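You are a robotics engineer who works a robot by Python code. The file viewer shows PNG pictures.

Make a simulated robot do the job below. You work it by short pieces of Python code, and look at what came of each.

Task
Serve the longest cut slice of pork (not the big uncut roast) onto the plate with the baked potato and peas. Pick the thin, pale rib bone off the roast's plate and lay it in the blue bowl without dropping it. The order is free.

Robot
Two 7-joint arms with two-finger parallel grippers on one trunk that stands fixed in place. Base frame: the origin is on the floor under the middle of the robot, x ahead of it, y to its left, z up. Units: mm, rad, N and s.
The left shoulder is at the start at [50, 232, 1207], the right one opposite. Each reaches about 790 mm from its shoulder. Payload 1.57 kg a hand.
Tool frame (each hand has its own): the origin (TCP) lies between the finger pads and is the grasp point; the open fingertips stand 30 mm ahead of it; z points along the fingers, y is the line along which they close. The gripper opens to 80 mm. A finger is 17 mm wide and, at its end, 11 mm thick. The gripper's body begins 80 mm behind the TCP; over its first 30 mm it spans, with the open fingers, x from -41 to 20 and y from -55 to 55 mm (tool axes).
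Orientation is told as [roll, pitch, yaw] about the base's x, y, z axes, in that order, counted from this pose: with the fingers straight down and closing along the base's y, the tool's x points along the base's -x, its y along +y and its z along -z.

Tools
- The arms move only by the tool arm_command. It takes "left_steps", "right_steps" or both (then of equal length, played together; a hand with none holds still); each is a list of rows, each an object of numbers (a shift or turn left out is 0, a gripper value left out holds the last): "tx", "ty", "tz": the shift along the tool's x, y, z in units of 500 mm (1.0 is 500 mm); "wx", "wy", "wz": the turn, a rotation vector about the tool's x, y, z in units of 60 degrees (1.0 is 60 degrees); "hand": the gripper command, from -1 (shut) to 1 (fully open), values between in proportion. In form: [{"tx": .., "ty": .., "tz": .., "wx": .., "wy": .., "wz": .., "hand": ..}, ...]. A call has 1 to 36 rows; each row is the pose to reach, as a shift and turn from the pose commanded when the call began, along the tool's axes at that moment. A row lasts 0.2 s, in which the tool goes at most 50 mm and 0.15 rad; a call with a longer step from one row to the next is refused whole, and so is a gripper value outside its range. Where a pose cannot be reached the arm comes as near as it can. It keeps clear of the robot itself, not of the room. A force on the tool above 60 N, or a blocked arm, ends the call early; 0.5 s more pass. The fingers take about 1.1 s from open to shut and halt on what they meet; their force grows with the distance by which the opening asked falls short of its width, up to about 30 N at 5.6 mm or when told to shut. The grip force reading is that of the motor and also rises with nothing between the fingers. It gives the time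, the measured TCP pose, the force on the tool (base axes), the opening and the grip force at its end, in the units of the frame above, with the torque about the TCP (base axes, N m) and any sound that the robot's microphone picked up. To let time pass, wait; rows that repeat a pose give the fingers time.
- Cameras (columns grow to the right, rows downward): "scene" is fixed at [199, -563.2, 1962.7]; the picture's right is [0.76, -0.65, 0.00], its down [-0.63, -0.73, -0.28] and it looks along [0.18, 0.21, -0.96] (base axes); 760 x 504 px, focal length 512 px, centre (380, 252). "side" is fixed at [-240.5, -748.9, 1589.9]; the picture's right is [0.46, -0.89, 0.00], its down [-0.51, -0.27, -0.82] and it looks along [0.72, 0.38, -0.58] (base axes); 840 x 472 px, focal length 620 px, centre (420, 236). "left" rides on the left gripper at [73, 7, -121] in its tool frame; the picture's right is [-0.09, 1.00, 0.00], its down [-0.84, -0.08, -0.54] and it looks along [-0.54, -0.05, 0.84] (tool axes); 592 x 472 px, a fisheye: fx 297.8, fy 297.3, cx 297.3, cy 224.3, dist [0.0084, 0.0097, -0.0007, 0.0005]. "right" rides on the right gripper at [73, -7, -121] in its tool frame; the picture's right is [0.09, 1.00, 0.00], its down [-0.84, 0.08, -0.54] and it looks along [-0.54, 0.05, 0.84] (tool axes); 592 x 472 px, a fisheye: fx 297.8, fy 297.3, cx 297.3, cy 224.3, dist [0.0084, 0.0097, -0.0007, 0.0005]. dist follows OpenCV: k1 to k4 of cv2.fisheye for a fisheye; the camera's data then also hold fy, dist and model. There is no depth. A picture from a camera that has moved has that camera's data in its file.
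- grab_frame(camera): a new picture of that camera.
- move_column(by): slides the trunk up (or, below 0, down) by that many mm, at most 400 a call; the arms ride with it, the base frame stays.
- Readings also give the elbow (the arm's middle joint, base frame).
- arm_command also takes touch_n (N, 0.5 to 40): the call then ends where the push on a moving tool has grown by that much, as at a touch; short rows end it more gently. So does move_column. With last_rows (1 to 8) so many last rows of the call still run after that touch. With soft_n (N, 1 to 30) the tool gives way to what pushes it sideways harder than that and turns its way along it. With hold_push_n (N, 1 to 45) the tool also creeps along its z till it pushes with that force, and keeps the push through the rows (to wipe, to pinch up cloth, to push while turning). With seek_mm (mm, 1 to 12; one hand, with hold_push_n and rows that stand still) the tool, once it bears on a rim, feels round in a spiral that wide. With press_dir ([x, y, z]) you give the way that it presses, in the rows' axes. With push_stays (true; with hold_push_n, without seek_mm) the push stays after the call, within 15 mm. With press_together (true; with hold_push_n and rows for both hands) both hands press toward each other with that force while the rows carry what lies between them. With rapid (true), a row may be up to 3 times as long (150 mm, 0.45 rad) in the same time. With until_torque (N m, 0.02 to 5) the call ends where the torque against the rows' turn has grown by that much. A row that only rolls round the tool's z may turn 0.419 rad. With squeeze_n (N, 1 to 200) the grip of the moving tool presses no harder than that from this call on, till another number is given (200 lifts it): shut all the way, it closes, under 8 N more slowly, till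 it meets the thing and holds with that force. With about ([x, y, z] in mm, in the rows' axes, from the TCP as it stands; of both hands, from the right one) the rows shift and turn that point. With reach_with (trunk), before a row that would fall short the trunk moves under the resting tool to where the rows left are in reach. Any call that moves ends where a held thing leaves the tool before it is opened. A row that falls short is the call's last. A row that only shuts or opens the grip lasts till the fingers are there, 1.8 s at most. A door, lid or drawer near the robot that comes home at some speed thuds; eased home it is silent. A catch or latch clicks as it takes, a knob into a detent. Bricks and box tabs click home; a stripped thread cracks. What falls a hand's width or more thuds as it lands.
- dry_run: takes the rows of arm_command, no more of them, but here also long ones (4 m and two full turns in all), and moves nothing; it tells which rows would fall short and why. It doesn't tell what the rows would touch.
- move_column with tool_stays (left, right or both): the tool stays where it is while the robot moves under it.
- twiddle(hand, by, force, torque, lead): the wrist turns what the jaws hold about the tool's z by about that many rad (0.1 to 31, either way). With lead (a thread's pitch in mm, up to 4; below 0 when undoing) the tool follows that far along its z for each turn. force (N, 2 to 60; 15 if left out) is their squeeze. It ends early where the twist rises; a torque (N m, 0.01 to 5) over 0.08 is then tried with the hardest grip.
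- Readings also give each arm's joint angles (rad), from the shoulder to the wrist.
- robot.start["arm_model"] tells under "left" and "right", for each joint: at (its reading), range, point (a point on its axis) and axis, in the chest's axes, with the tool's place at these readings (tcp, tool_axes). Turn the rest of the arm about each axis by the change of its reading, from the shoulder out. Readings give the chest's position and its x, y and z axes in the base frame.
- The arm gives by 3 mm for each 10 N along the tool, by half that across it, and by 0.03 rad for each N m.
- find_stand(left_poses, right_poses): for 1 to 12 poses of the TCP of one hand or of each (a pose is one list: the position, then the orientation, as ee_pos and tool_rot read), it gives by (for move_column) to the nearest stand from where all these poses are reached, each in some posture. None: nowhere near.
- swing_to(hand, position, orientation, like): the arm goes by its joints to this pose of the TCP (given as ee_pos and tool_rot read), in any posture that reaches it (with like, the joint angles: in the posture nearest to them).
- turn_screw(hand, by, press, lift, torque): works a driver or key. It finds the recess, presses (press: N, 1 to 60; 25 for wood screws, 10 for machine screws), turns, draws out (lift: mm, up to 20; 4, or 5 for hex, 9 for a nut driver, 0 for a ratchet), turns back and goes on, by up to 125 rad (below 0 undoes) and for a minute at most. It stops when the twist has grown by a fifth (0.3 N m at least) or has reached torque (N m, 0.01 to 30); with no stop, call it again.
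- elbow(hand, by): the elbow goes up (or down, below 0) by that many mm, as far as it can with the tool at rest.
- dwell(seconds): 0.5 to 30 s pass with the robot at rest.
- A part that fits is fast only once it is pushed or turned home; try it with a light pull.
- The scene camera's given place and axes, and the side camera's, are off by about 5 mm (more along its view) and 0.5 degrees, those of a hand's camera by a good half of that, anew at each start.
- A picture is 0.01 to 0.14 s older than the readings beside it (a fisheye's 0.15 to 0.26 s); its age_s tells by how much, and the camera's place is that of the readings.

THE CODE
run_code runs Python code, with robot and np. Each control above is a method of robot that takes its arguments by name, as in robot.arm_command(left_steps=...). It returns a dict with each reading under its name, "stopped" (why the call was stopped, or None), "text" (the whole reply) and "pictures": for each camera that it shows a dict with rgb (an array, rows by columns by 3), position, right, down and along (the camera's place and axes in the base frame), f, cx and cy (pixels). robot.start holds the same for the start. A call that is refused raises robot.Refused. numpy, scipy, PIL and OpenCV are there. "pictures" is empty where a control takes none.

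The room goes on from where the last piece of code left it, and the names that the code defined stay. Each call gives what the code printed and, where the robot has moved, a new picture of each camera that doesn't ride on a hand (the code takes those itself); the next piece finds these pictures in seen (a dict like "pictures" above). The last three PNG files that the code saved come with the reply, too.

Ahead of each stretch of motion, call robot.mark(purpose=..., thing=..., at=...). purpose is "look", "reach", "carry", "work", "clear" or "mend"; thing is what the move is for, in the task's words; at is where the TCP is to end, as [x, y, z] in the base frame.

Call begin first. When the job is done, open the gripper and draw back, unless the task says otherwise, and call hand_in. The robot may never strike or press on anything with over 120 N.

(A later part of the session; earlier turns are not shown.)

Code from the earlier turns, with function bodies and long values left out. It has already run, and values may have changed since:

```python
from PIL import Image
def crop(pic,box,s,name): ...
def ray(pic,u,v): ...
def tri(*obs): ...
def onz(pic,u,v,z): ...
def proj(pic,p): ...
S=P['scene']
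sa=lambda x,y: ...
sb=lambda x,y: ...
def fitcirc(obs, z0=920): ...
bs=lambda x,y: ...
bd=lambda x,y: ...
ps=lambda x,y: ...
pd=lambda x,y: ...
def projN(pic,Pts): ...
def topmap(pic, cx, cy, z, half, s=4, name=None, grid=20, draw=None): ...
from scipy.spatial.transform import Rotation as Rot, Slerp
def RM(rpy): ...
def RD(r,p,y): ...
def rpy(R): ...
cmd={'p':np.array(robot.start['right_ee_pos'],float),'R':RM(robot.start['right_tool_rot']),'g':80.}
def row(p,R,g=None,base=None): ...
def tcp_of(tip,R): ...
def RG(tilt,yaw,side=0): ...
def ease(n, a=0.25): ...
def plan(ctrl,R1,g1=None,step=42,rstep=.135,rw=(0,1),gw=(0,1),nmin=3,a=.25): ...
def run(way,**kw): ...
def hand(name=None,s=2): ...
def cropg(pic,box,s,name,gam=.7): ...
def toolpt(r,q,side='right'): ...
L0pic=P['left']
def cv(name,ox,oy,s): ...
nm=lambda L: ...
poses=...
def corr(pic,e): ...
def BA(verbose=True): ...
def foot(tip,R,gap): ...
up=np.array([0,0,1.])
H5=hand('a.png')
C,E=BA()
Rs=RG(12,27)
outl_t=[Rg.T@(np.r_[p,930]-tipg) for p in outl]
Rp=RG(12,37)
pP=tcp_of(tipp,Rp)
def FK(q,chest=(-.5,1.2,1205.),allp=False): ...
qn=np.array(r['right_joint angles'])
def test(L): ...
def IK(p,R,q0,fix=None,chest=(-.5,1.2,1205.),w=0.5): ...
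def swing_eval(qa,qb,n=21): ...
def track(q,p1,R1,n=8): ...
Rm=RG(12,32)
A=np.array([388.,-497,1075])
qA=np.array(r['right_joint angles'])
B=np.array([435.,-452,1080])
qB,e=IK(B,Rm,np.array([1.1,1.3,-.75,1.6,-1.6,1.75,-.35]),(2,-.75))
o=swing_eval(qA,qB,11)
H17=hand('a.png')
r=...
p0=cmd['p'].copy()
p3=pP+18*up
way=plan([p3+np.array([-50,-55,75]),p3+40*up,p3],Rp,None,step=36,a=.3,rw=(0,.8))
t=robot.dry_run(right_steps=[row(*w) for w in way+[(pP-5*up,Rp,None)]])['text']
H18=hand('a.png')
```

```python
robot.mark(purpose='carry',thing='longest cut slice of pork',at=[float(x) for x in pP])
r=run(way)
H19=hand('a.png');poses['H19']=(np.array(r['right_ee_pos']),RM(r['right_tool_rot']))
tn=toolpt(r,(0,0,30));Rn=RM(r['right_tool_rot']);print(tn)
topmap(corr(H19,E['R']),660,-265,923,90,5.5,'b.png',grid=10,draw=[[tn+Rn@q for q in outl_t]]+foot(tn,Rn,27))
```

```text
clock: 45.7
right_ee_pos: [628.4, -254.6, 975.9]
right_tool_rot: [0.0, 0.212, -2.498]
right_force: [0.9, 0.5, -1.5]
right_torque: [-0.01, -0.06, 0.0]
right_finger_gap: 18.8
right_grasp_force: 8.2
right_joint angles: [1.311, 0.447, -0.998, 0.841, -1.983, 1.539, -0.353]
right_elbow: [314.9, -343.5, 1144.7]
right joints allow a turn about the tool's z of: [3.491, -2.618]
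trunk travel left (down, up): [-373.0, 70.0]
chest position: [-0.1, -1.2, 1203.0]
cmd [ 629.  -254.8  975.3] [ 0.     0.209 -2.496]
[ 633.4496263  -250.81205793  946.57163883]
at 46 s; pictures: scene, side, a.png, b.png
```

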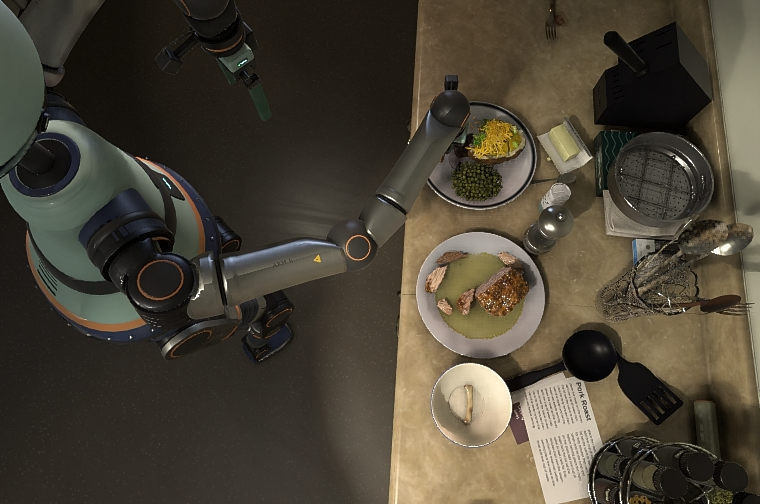

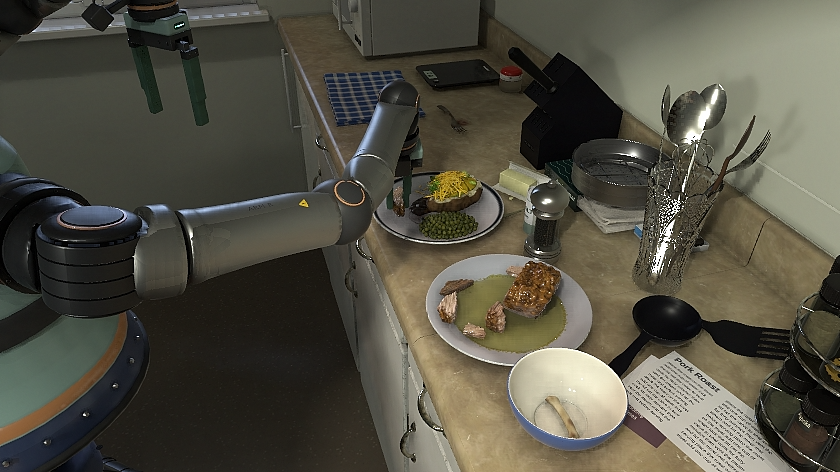

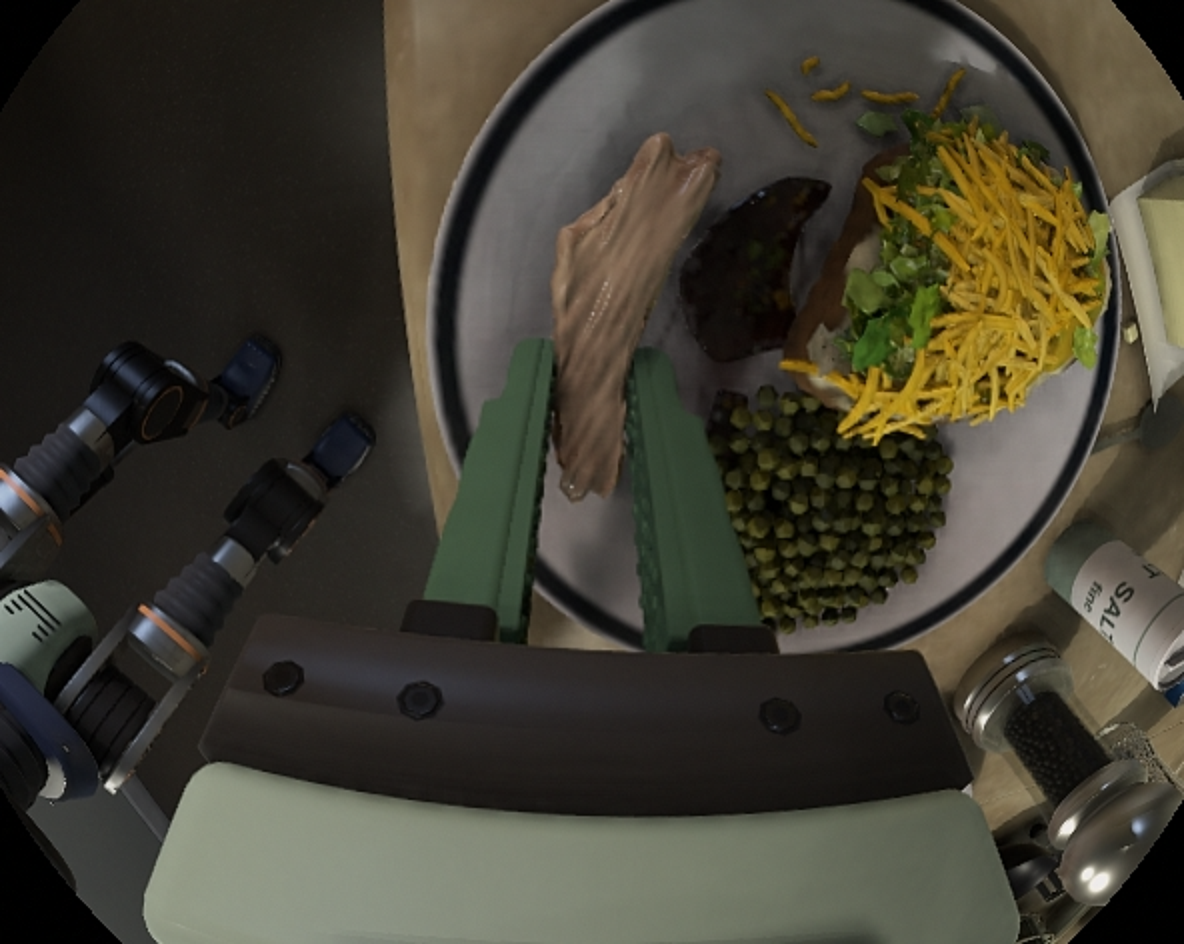

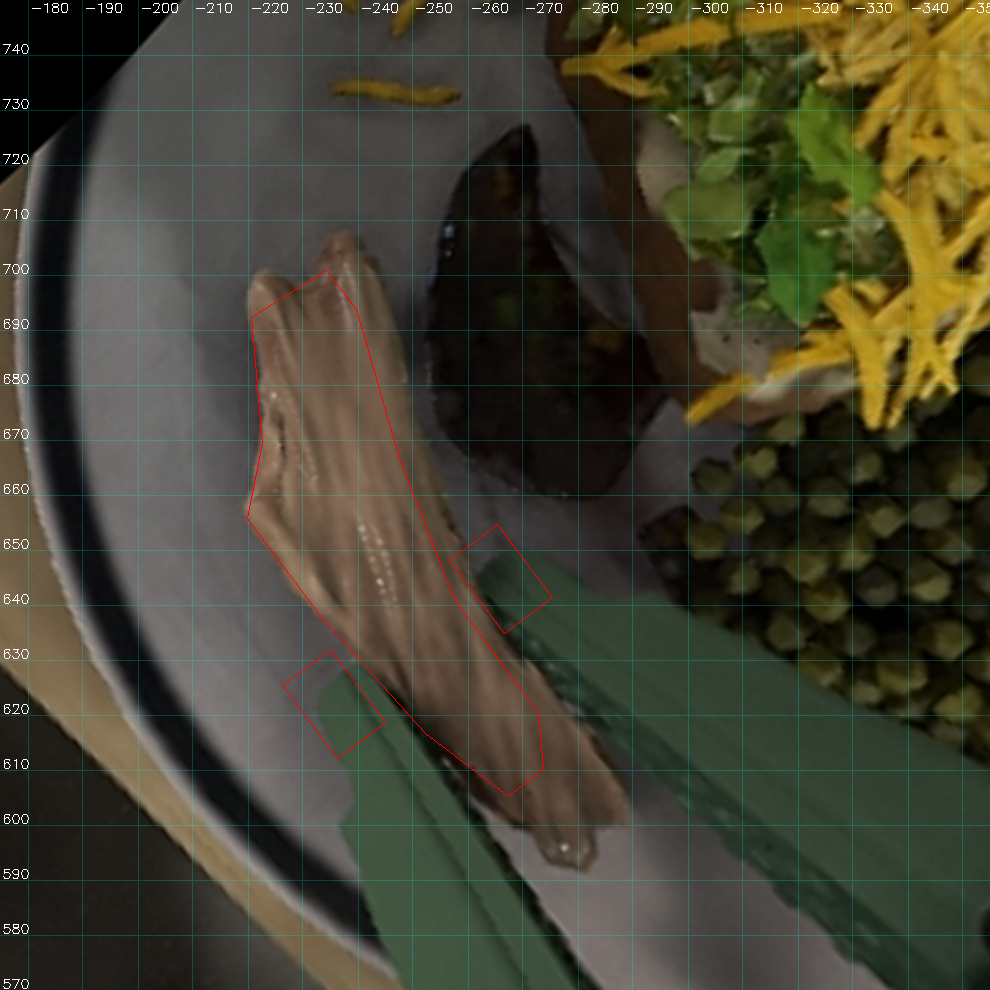

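```python
p0=cmd['p'].copy()
ds=np.r_[4,8,11,13,np.arange(14.3,26,1.2)]
r=run([(p0-d*up+np.array([.5,-3,0])*min(1,d/10),Rp,None) for d in ds],touch_n=2.2)
print('tip',toolpt(r,(0,0,30)).round(1))
H20=hand('a.png')
cropg(robot.grab_frame(camera='side')['pictures']['side'],(360,150,480,260),8,'c.png')
```

```text
clock: 48.5
right_ee_pos: [629.5, -258.7, 955.6]
right_tool_rot: [0.0, 0.214, -2.5]
right_force: [0.9, -0.2, -0.4]
right_torque: [0.0, -0.02, 0.01]
right_finger_gap: 18.8
right_grasp_force: 7.7
right_joint angles: [1.286, 0.436, -1.005, 0.803, -1.986, 1.494, -0.379]
right_elbow: [314.1, -344.2, 1136.1]
right joints allow a turn about the tool's z of: [3.491, -2.618]
trunk travel left (down, up): [-372.0, 71.0]
chest position: [-0.2, -1.2, 1203.0]
stopped in row 12 (right hand): the force on the tool changed by as much as was asked; the commanded pose now lies on the row's line, as far along as the tool got
cmd [ 629.5 -258.7  955.6] [ 0.     0.214 -2.5  ]
tip [ 634.6 -254.9  926.3]
at 48 s; pictures: scene, side, a.png, c.png
```

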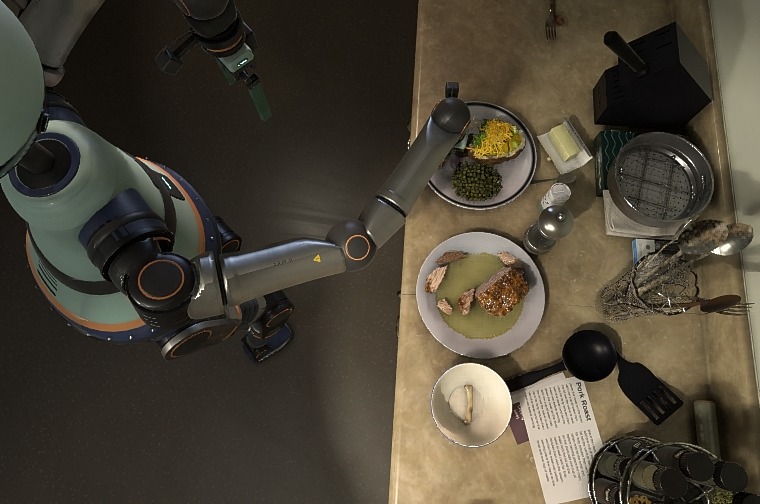

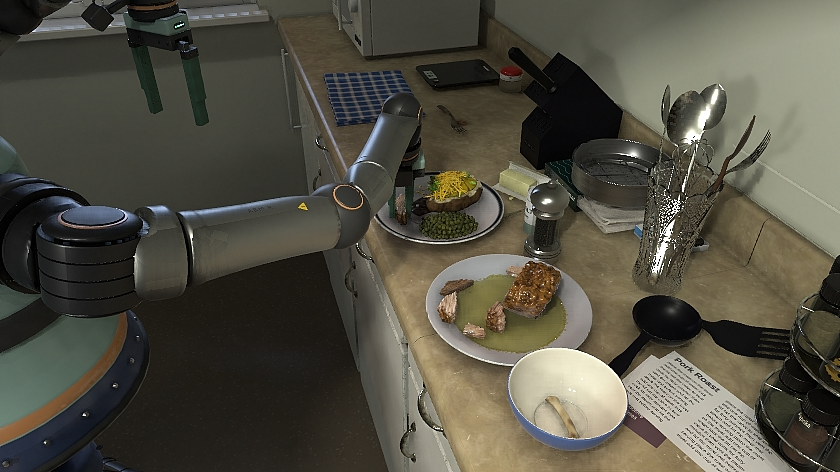

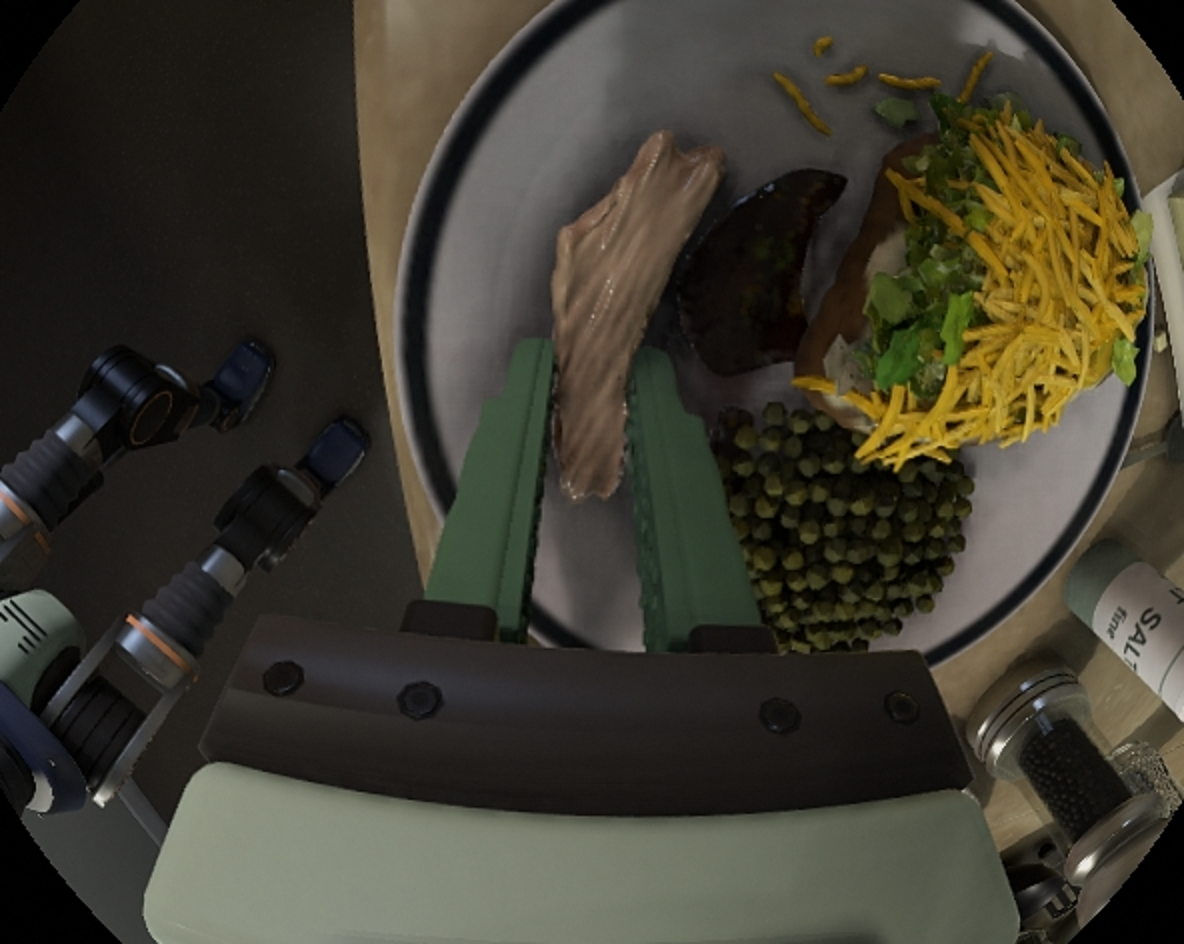

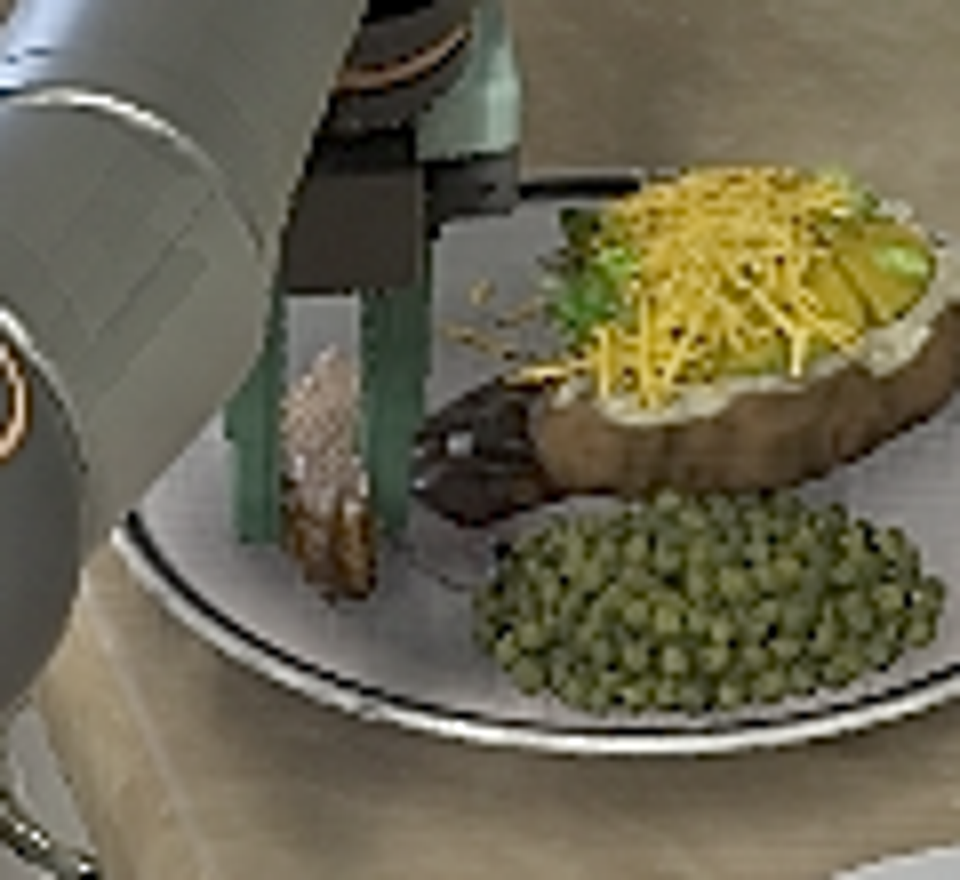

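```python
def avg(cam,n=4):
    ps_=[robot.grab_frame(camera=cam)['pictures'][cam] for _ in range(n)];q=dict(ps_[0]);q['rgb']=np.mean([p['rgb'] for p in ps_],0).astype(np.uint8);return q
S2=avg('scene',2);D2=avg('side',2)
a=np.hstack([topmap(corr(p,E['S']),452,-528,936,42,8,None,grid=10) for p in (S,S2)]);Image.fromarray(a).save('a.png')
a=np.hstack([topmap(p,452,-528,938,42,8,None,grid=10) for p in (C['H2'],corr(H17,E['R']))]);Image.fromarray(a).save('b.png')
a=np.hstack([topmap(p,452,-528,938,42,8,None,grid=10) for p in (corr(H5,E['R']),corr(H18,E['R']))]);Image.fromarray(a).save('c.png')
```

```text
at 48 s; pictures: a.png, b.png, c.png
```

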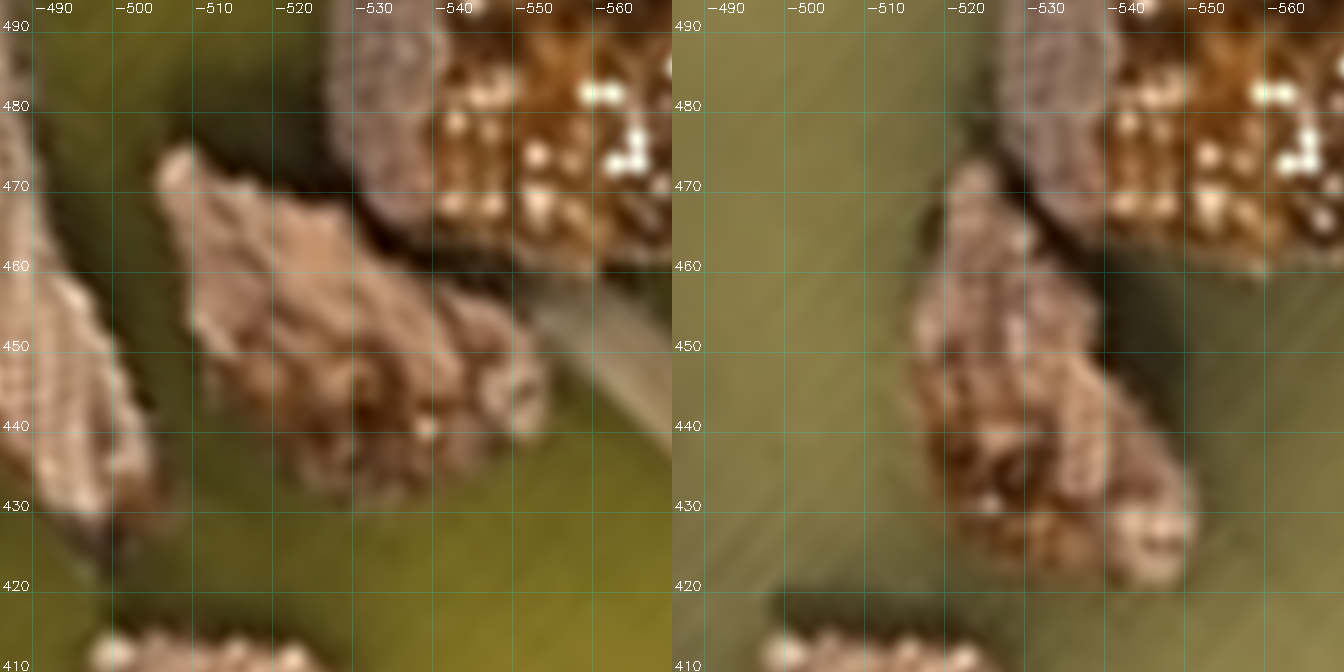

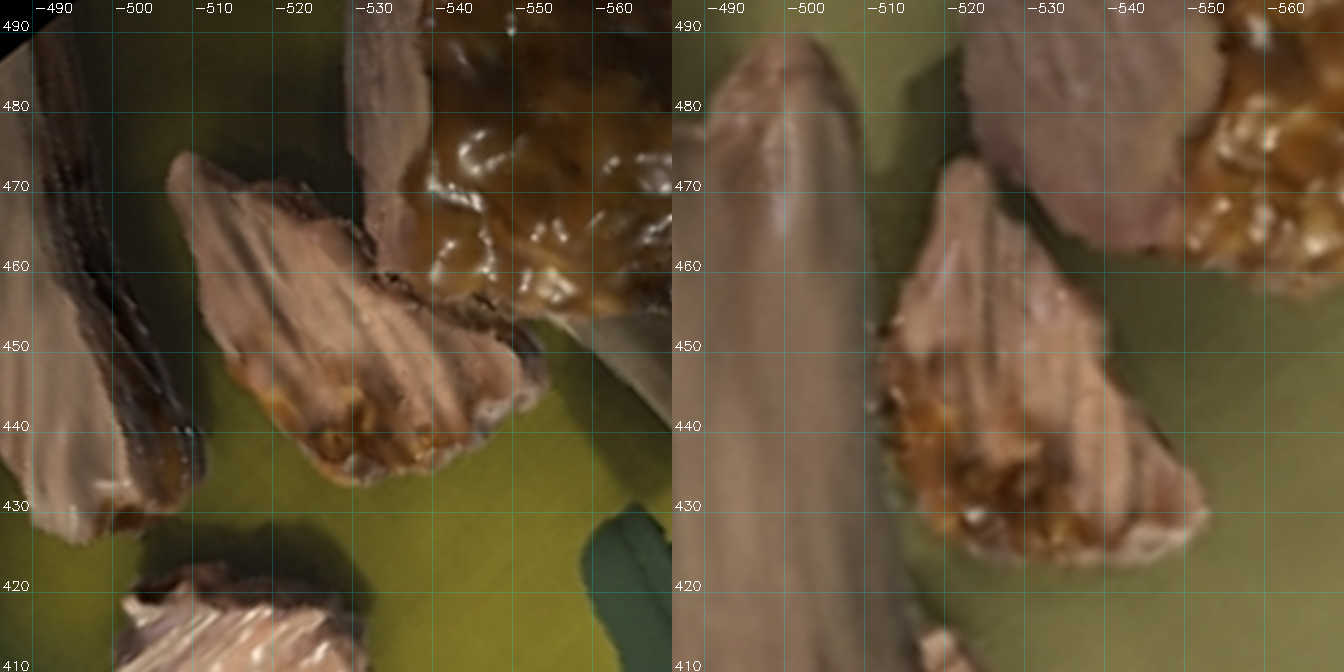

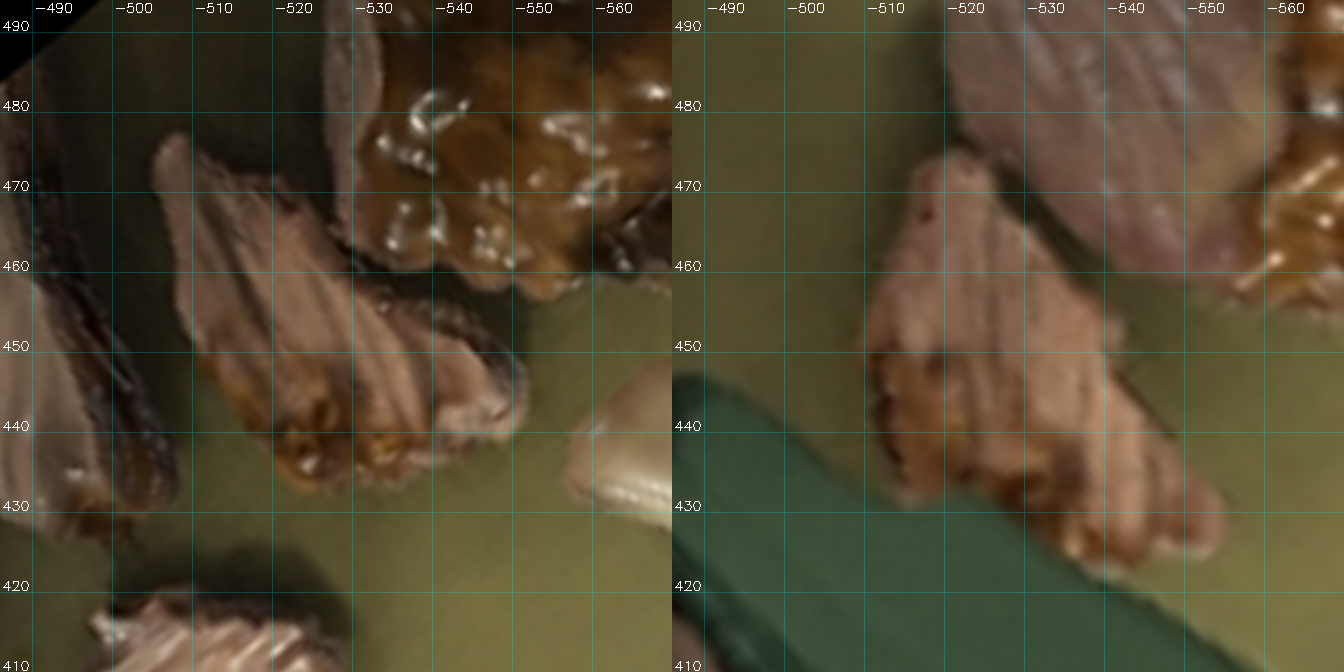

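```python
p0=cmd['p'].copy()
robot.mark(purpose='clear',thing='longest cut slice of pork',at=[float(x) for x in p0+55*up])
r=run([(p0,cmd['R'],28.)])
H21=hand('a.png')
Rk=RG(10,0);tipk=np.array([404.,-552.5,925.5]);pk=tcp_of(tipk,Rk);hk=pk+28*up
way=plan([p0+75*up,p0+np.array([-15,-15,105]),hk+np.array([25,50,70]),hk+60*up,hk],Rk,2,step=42,a=.25,rw=(.15,.9),gw=(.25,.7))
print([ (p+30*R[:,2]).round(0).tolist() for p,R,_ in way])
print(robot.dry_run(right_steps=[row(*w) for w in way+[(pk,Rk,None),(pk+[30,0,0],Rk,None)]])['text'])
topmap(corr(S2,E['S']),440,-540,930,60,7,'b.png',grid=10,draw=foot(tipk,Rk,2))
```

```text
clock: 49.0
right_ee_pos: [630.7, -258.9, 955.9]
right_tool_rot: [0.002, 0.214, -2.5]
right_force: [1.4, -2.1, 0.9]
right_mean force: [1.6, -0.89, 1.16]
right_torque: [-0.05, 0.0, 0.0]
right_finger_gap: 27.2
right_grasp_force: 0.0
right_joint angles: [1.286, 0.436, -1.005, 0.803, -1.986, 1.494, -0.379]
right_elbow: [315.9, -341.3, 1135.8]
right joints allow a turn about the tool's z of: [3.491, -2.618]
trunk travel left (down, up): [-372.0, 71.0]
chest position: [-0.1, -1.3, 1203.0]
cmd [ 629.5 -258.7  955.6] [ 0.     0.214 -2.5  ]
[[635.0, -255.0, 930.0], [634.0, -256.0, 945.0], [627.0, -263.0, 973.0], [607.0, -287.0, 995.0], [583.0, -316.0, 1006.0], [559.0, -347.0, 1012.0], [534.0, -378.0, 1015.0], [510.0, -409.0, 1016.0], [486.0, -440.0, 1015.0], [462.0, -472.0, 1012.0], [438.0, -503.0, 1005.0], [417.0, -533.0, 993.0], [406.0, -550.0, 972.0], [404.0, -552.0, 957.0], [404.0, -552.0, 954.0]]
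every row is in reach
at 50 s; pictures: scene, side, a.png, b.png
```

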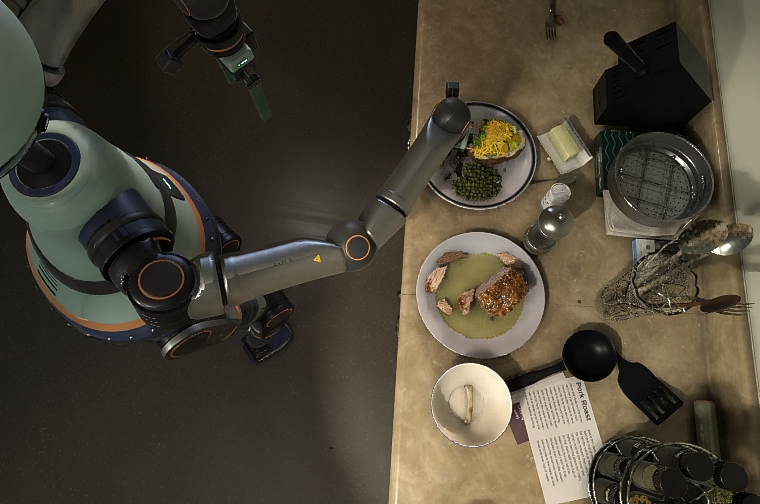

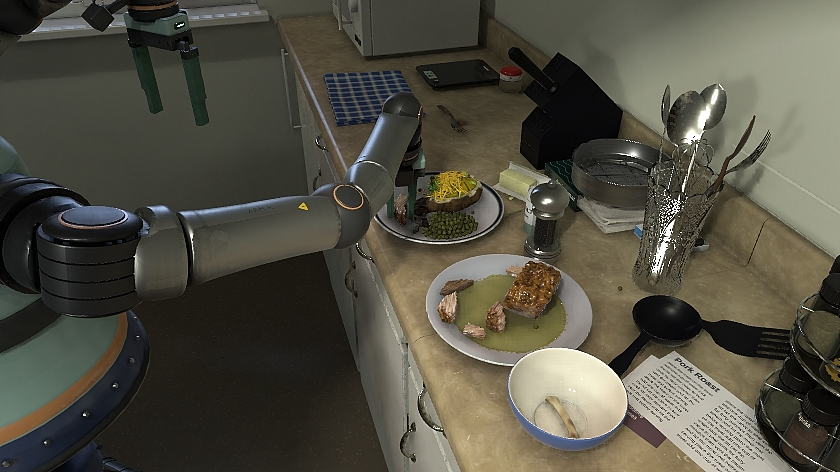

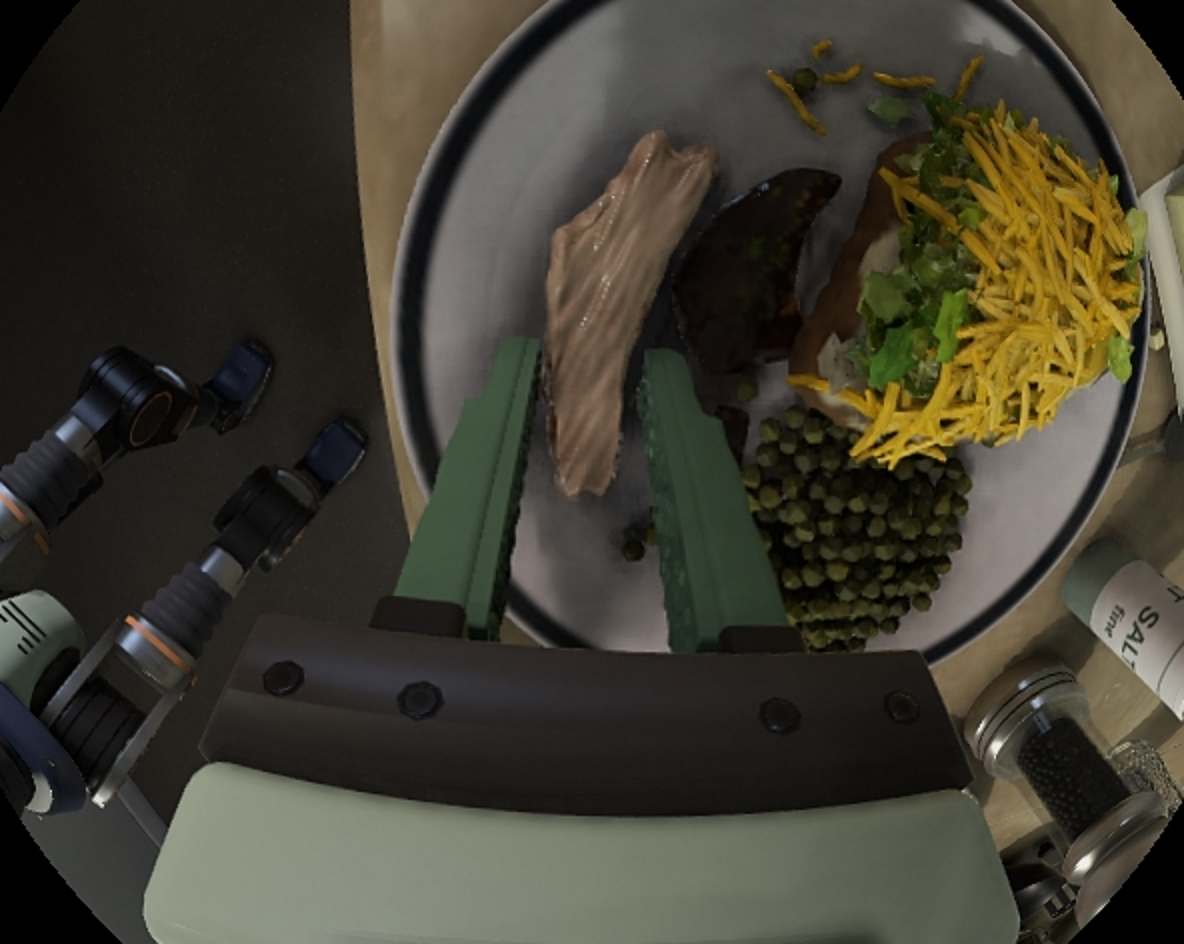

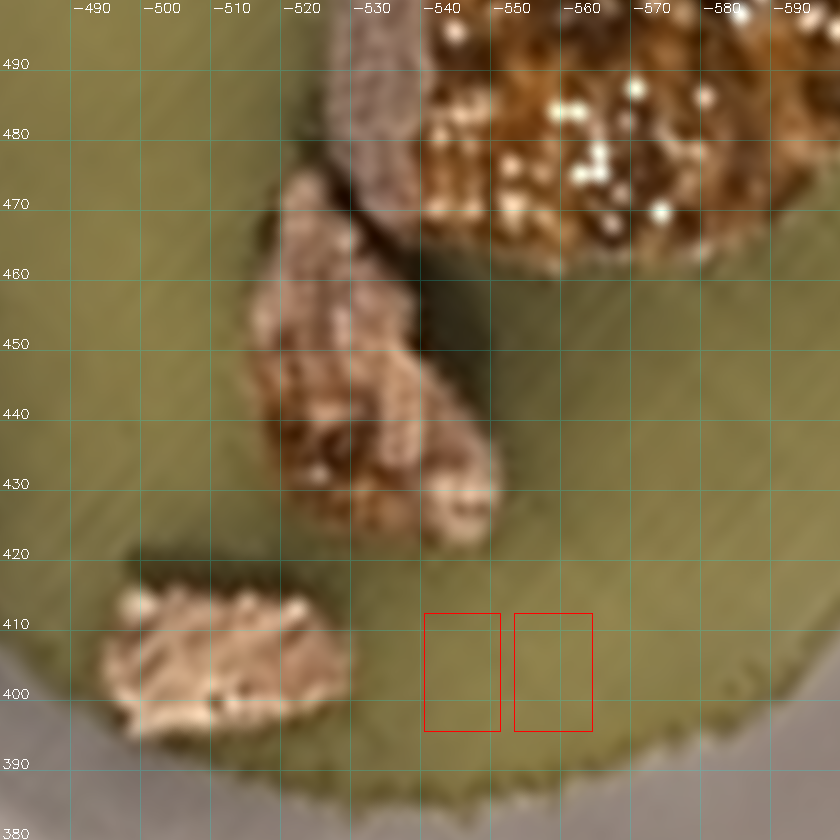

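```python
S3=avg('scene',3);D3=avg('side',3)
from scipy import ndimage as ndi
for nm_,a,b in (('scene',S2,S3),('side',D2,D3)):
    A_=a['rgb'].astype(float);B_=b['rgb'].astype(float);B_*=A_.mean()/B_.mean()
    d=ndi.gaussian_filter(np.abs(A_-B_).mean(2),1.0)
    Image.fromarray(np.clip(d*12,0,255).astype(np.uint8)).resize((d.shape[1]*3//2,d.shape[0]*3//2)).save('a.png' if nm_=='scene' else 'b.png')
    lab,n=ndi.label(d>7)
    for i,s_ in enumerate(ndi.find_objects(lab)):
        m=lab[s_]==i+1
        if m.sum()>=4: print(nm_,(s_[1].start+s_[1].stop)//2,(s_[0].start+s_[0].stop)//2,m.sum(),d[s_].max().round())
cropg(S3,(300,80,660,470),3,'c.png')
```

```text
scene 226 4 19 11.0
scene 185 5 25 13.0
scene 237 11 26 16.0
scene 187 13 9 9.0
scene 183 13 6 10.0
scene 236 18 4 8.0
scene 244 22 4 8.0
scene 195 34 27 26.0
scene 184 34 7 10.0
scene 242 34 6 12.0
scene 29 36 5 11.0
scene 240 39 10 10.0
scene 247 45 4 9.0
scene 35 48 10 12.0
scene 233 47 4 8.0
scene 164 48 7 9.0
scene 251 51 20 14.0
scene 238 50 4 9.0
scene 218 58 7 10.0
scene 246 60 25 38.0
scene 241 64 36 45.0
scene 227 68 17 13.0
scene 249 79 81 18.0
scene 44 76 14 13.0
scene 228 81 12 13.0
scene 251 81 7 11.0
scene 257 82 7 12.0
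scene 447 90 64 20.0
scene 457 90 44 16.0
scene 253 87 9 10.0
scene 45 88 4 9.0
scene 452 94 19 15.0
scene 433 117 142 37.0
scene 44 108 37 15.0
scene 489 134 1516 34.0
scene 77 112 5 9.0
scene 39 117 17 12.0
scene 45 124 80 48.0
scene 36 125 17 11.0
scene 523 124 8 11.0
scene 423 126 6 11.0
scene 420 131 12 13.0
scene 31 143 80 14.0
scene 531 136 10 10.0
scene 414 141 32 17.0
scene 61 142 7 10.0
scene 513 145 4 8.0
scene 67 147 11 15.0
scene 77 146 5 11.0
scene 475 173 1359 48.0
scene 536 157 33 14.0
scene 447 155 7 9.0
scene 14 156 6 9.0
scene 17 164 63 20.0
scene 80 159 6 12.0
scene 444 160 14 12.0
scene 139 160 7 11.0
scene 7 162 10 11.0
scene 135 161 5 10.0
scene 440 166 18 12.0
scene 2 166 11 28.0
scene 79 165 8 14.0
scene 164 166 7 13.0
scene 149 167 4 9.0
scene 534 171 22 13.0
scene 78 169 7 13.0
scene 144 169 7 11.0
scene 4 174 40 15.0
scene 147 175 8 11.0
scene 163 177 41 60.0
scene 17 175 6 8.0
scene 431 180 44 12.0
scene 73 178 7 10.0
scene 182 180 7 12.0
scene 153 183 19 17.0
scene 495 182 17 17.0
scene 70 182 7 12.0
scene 528 184 13 12.0
scene 169 186 14 24.0
scene 498 189 32 16.0
scene 30 188 4 8.0
scene 435 191 33 19.0
scene 4 193 25 12.0
scene 60 190 7 12.0
scene 483 190 6 9.0
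scene 494 194 9 13.0
scene 521 193 6 11.0
scene 48 194 9 17.0
scene 482 197 58 22.0
scene 416 197 7 8.0
scene 448 200 48 25.0
scene 198 200 9 14.0
scene 511 201 4 11.0
scene 395 204 10 9.0
scene 460 205 23 17.0
scene 466 208 7 10.0
scene 473 209 4 9.0
scene 406 216 8 10.0
scene 20 216 6 9.0
scene 208 219 17 23.0
scene 369 232 22 14.0
scene 171 232 9 12.0
scene 349 246 112 17.0
scene 360 236 5 11.0
scene 212 237 10 29.0
scene 363 250 97 25.0
scene 170 241 4 10.0
scene 378 248 12 11.0
scene 317 258 35 21.0
scene 209 259 10 9.0
scene 39 259 6 10.0
scene 105 263 21 21.0
scene 150 263 9 11.0
scene 47 269 5 9.0
scene 44 272 17 11.0
scene 103 273 9 18.0
scene 126 275 16 11.0
scene 47 278 11 9.0
scene 120 277 7 11.0
scene 138 277 7 12.0
scene 182 278 4 9.0
scene 43 279 12 9.0
scene 225 285 38 16.0
scene 121 283 22 42.0
scene 194 292 61 25.0
scene 204 287 12 23.0
scene 473 289 4 9.0
scene 465 293 10 10.0
scene 171 294 4 8.0
scene 127 295 7 12.0
scene 131 295 7 12.0
scene 580 302 51 55.0
scene 131 302 5 10.0
scene 744 307 10 15.0
scene 135 309 6 10.0
scene 493 318 50 36.0
scene 142 317 14 12.0
scene 86 319 8 17.0
scene 145 322 4 7.0
scene 152 331 7 11.0
scene 130 337 23 43.0
scene 108 339 4 10.0
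scene 451 439 10 13.0
scene 331 448 8 15.0
side 69 2 23 25.0
side 103 14 138 29.0
side 174 3 34 26.0
side 112 3 13 17.0
side 90 5 4 8.0
side 160 7 33 15.0
side 170 6 15 18.0
side 87 7 5 9.0
side 126 11 39 18.0
side 178 13 88 19.0
side 87 19 70 20.0
side 126 26 33 13.0
side 34 27 66 27.0
side 178 25 87 54.0
side 188 30 19 21.0
side 98 30 5 11.0
side 102 31 7 12.0
side 181 32 10 12.0
side 19 37 13 19.0
side 129 40 4 8.0
side 183 44 54 39.0
side 190 49 36 29.0
side 197 49 4 9.0
side 182 51 4 9.0
side 180 53 5 10.0
side 197 53 8 11.0
side 187 81 4 9.0
side 146 96 5 9.0
side 381 112 88 25.0
side 415 124 161 59.0
side 400 111 10 10.0
side 370 136 68 17.0
side 420 142 90 23.0
side 406 150 9 14.0
side 361 154 13 11.0
side 368 162 181 50.0
side 403 159 27 15.0
side 426 200 3994 58.0
side 404 165 6 9.0
side 399 168 15 15.0
side 355 174 21 10.0
side 352 193 492 57.0
side 55 186 12 12.0
side 38 187 5 8.0
side 68 189 38 35.0
side 480 187 4 8.0
side 495 192 38 13.0
side 49 198 27 13.0
side 70 198 7 11.0
side 81 203 71 15.0
side 303 206 78 27.0
side 502 206 13 12.0
side 426 206 10 12.0
side 112 207 8 15.0
side 66 215 114 36.0
side 151 210 25 15.0
side 167 208 5 8.0
side 261 208 12 9.0
side 110 218 227 33.0
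side 255 209 10 12.0
side 338 216 35 12.0
side 250 210 9 12.0
side 380 211 6 10.0
side 180 214 28 13.0
side 142 226 70 19.0
side 178 217 5 9.0
side 180 223 11 9.0
side 370 224 22 16.0
side 34 224 8 15.0
side 40 227 34 17.0
side 148 225 8 9.0
side 472 227 26 14.0
side 466 228 18 11.0
side 78 226 4 10.0
side 86 226 18 15.0
side 182 230 6 11.0
side 189 258 308 57.0
side 157 231 5 11.0
side 147 233 14 26.0
side 340 233 6 11.0
side 473 238 18 15.0
side 66 239 13 15.0
side 130 239 4 9.0
side 464 240 21 12.0
side 36 241 5 8.0
side 338 242 5 9.0
side 28 248 59 47.0
side 106 243 41 18.0
side 448 243 28 11.0
side 135 267 202 35.0
side 3 245 6 11.0
side 38 252 5 10.0
side 367 257 9 13.0
side 27 261 27 24.0
side 124 259 6 13.0
side 116 261 28 17.0
side 102 263 9 11.0
side 191 264 6 10.0
side 86 264 6 10.0
side 40 270 10 10.0
side 39 278 6 10.0
side 116 279 16 16.0
side 1 281 9 9.0
side 12 280 17 18.0
side 106 280 4 11.0
side 6 281 7 12.0
side 97 281 19 15.0
side 19 283 10 12.0
side 7 286 13 12.0
side 41 288 20 13.0
side 620 290 64 55.0
side 12 289 10 12.0
side 184 290 4 9.0
side 105 298 36 18.0
side 41 298 6 10.0
side 140 302 6 10.0
side 492 307 5 8.0
side 125 312 4 10.0
side 536 315 8 13.0
side 136 318 15 15.0
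side 536 327 46 33.0
side 133 360 11 9.0
side 145 375 9 10.0
side 115 385 20 14.0
side 84 414 23 27.0
side 45 443 28 27.0
side 8 463 7 10.0
at 51 s; pictures: a.png, b.png, c.png
```

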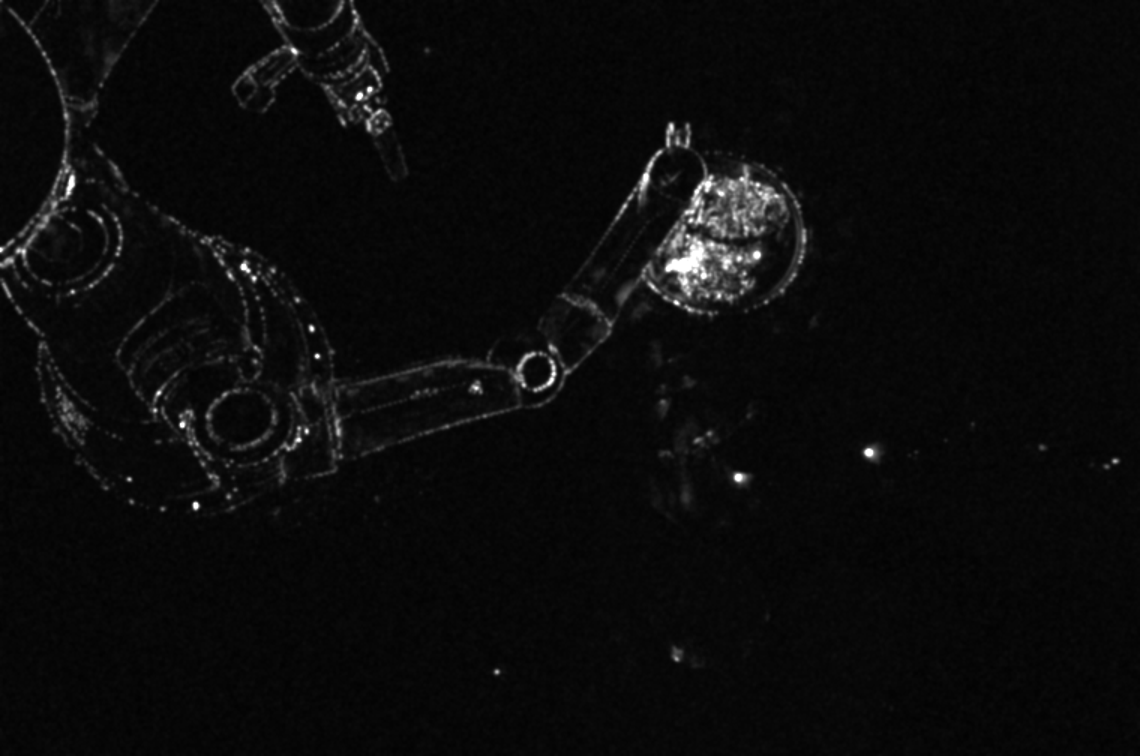

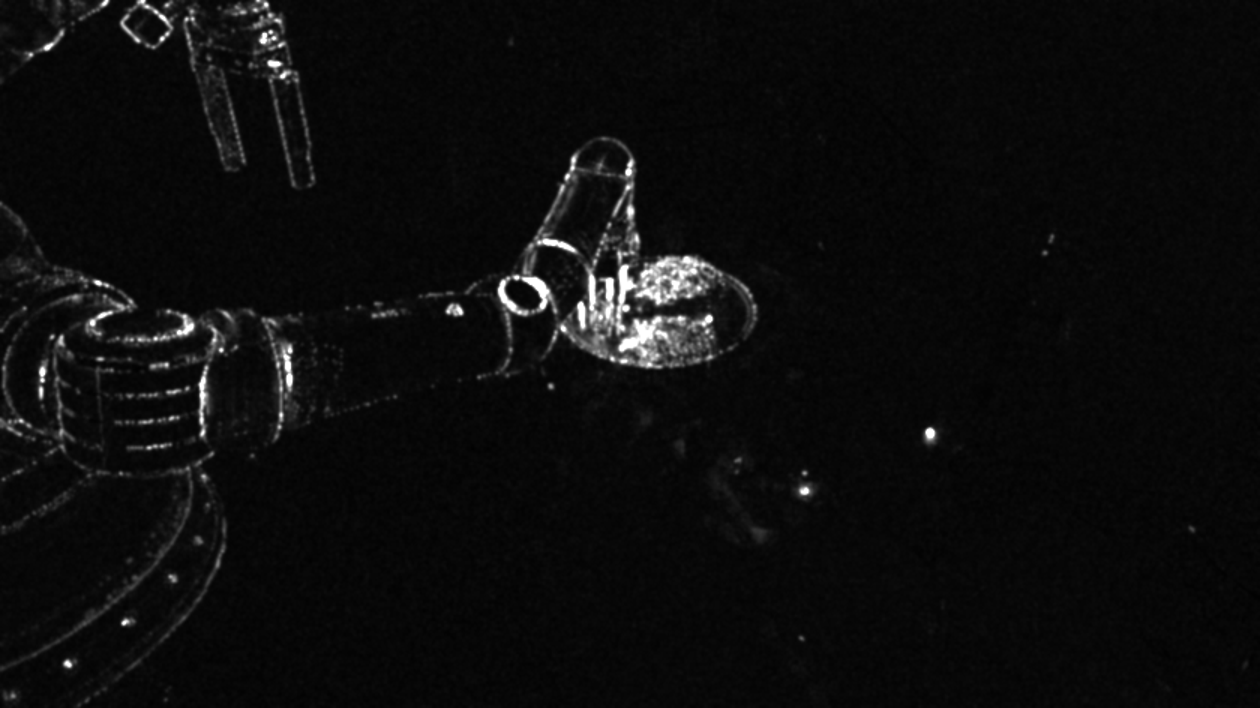

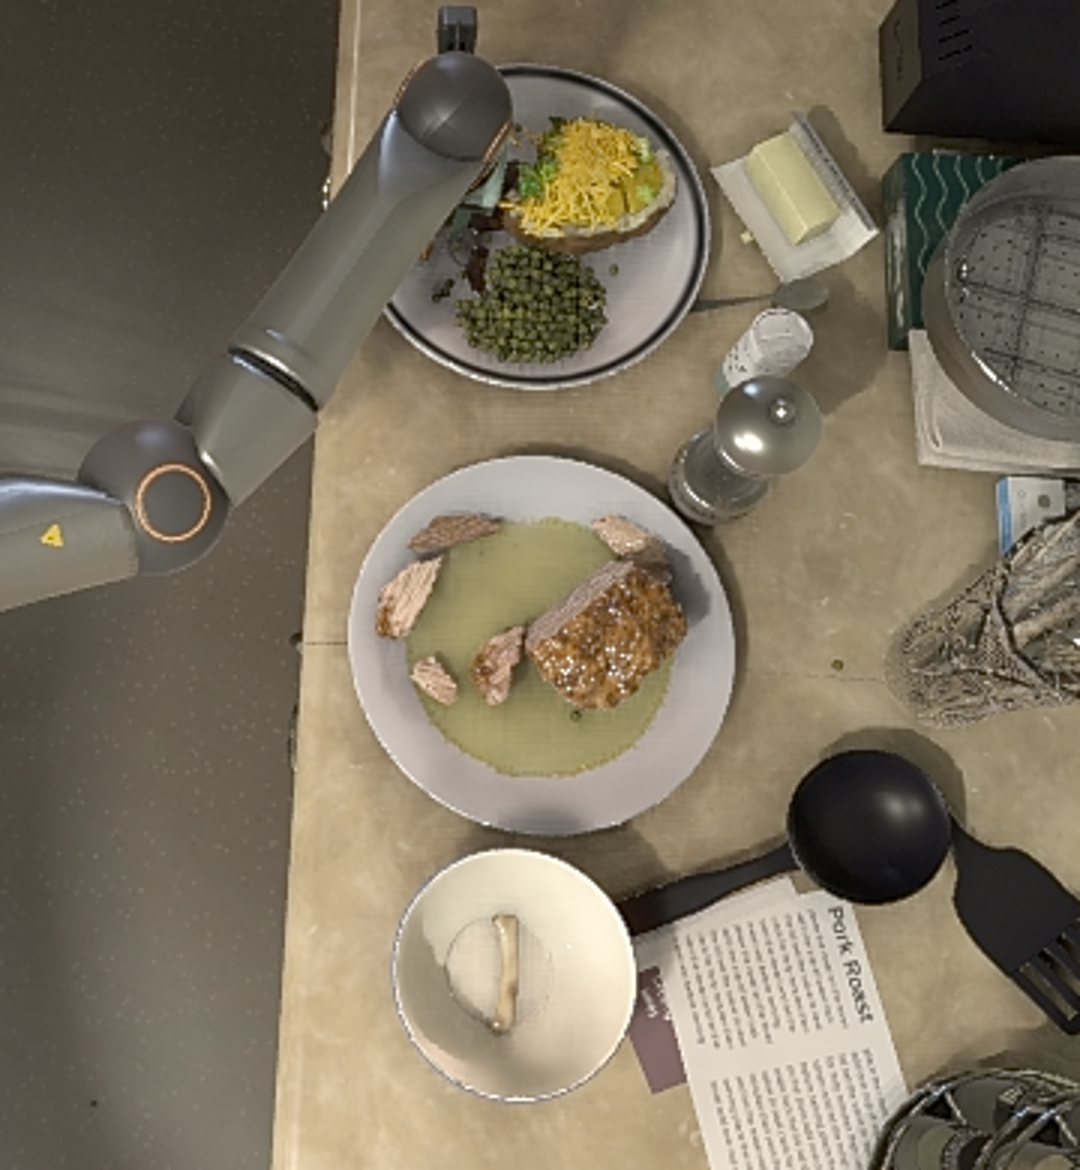

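```python
S3c=corr(S3,E['S']);D3c=corr(D3,E['D'])
def pair(a,b,u,v,h=12,s=10):
    f=lambda p:np.array(Image.fromarray((255*(p['rgb']/255.)**.6).astype(np.uint8)).crop((u-h,v-h,u+h,v+h)).resize((2*h*s,2*h*s),Image.BICUBIC))
    return np.vstack([f(a),f(b)])
Image.fromarray(np.hstack([pair(S2,S3,*p) for p in [(492,318),(579,301),(331,448),(285,33),(451,438)]])).save('a.png')
Image.fromarray(np.hstack([pair(D2,D3,*p) for p in [(536,327),(620,289),(367,257),(341,28),(794,353)]])).save('b.png')
L1=robot.grab_frame(camera='left')['pictures']['left']
Image.fromarray(np.hstack([(255*(p['rgb']/255.)**.6).astype(np.uint8) for p in (L0pic,L1)])).resize((1776,708),Image.BICUBIC).save('c.png')
print(tri((S3c,491.5,318),(D3c,535.5,326.7)),tri((S3c,579,301.2),(D3c,619.5,288.7)),onz(S3c,331,447.5,4),onz(S3c,285,33,4))
```

```text
(array([ 463.8, -591.2,  917.7]), [0.0, 0.0]) (array([ 627.1, -685.5,  907.8]), [0.3, 0.3]) [ -62.72783646 -571.32557759    4.        ] [898.29462428 921.25405478   4.        ]
at 51 s; pictures: a.png, b.png, c.png
```

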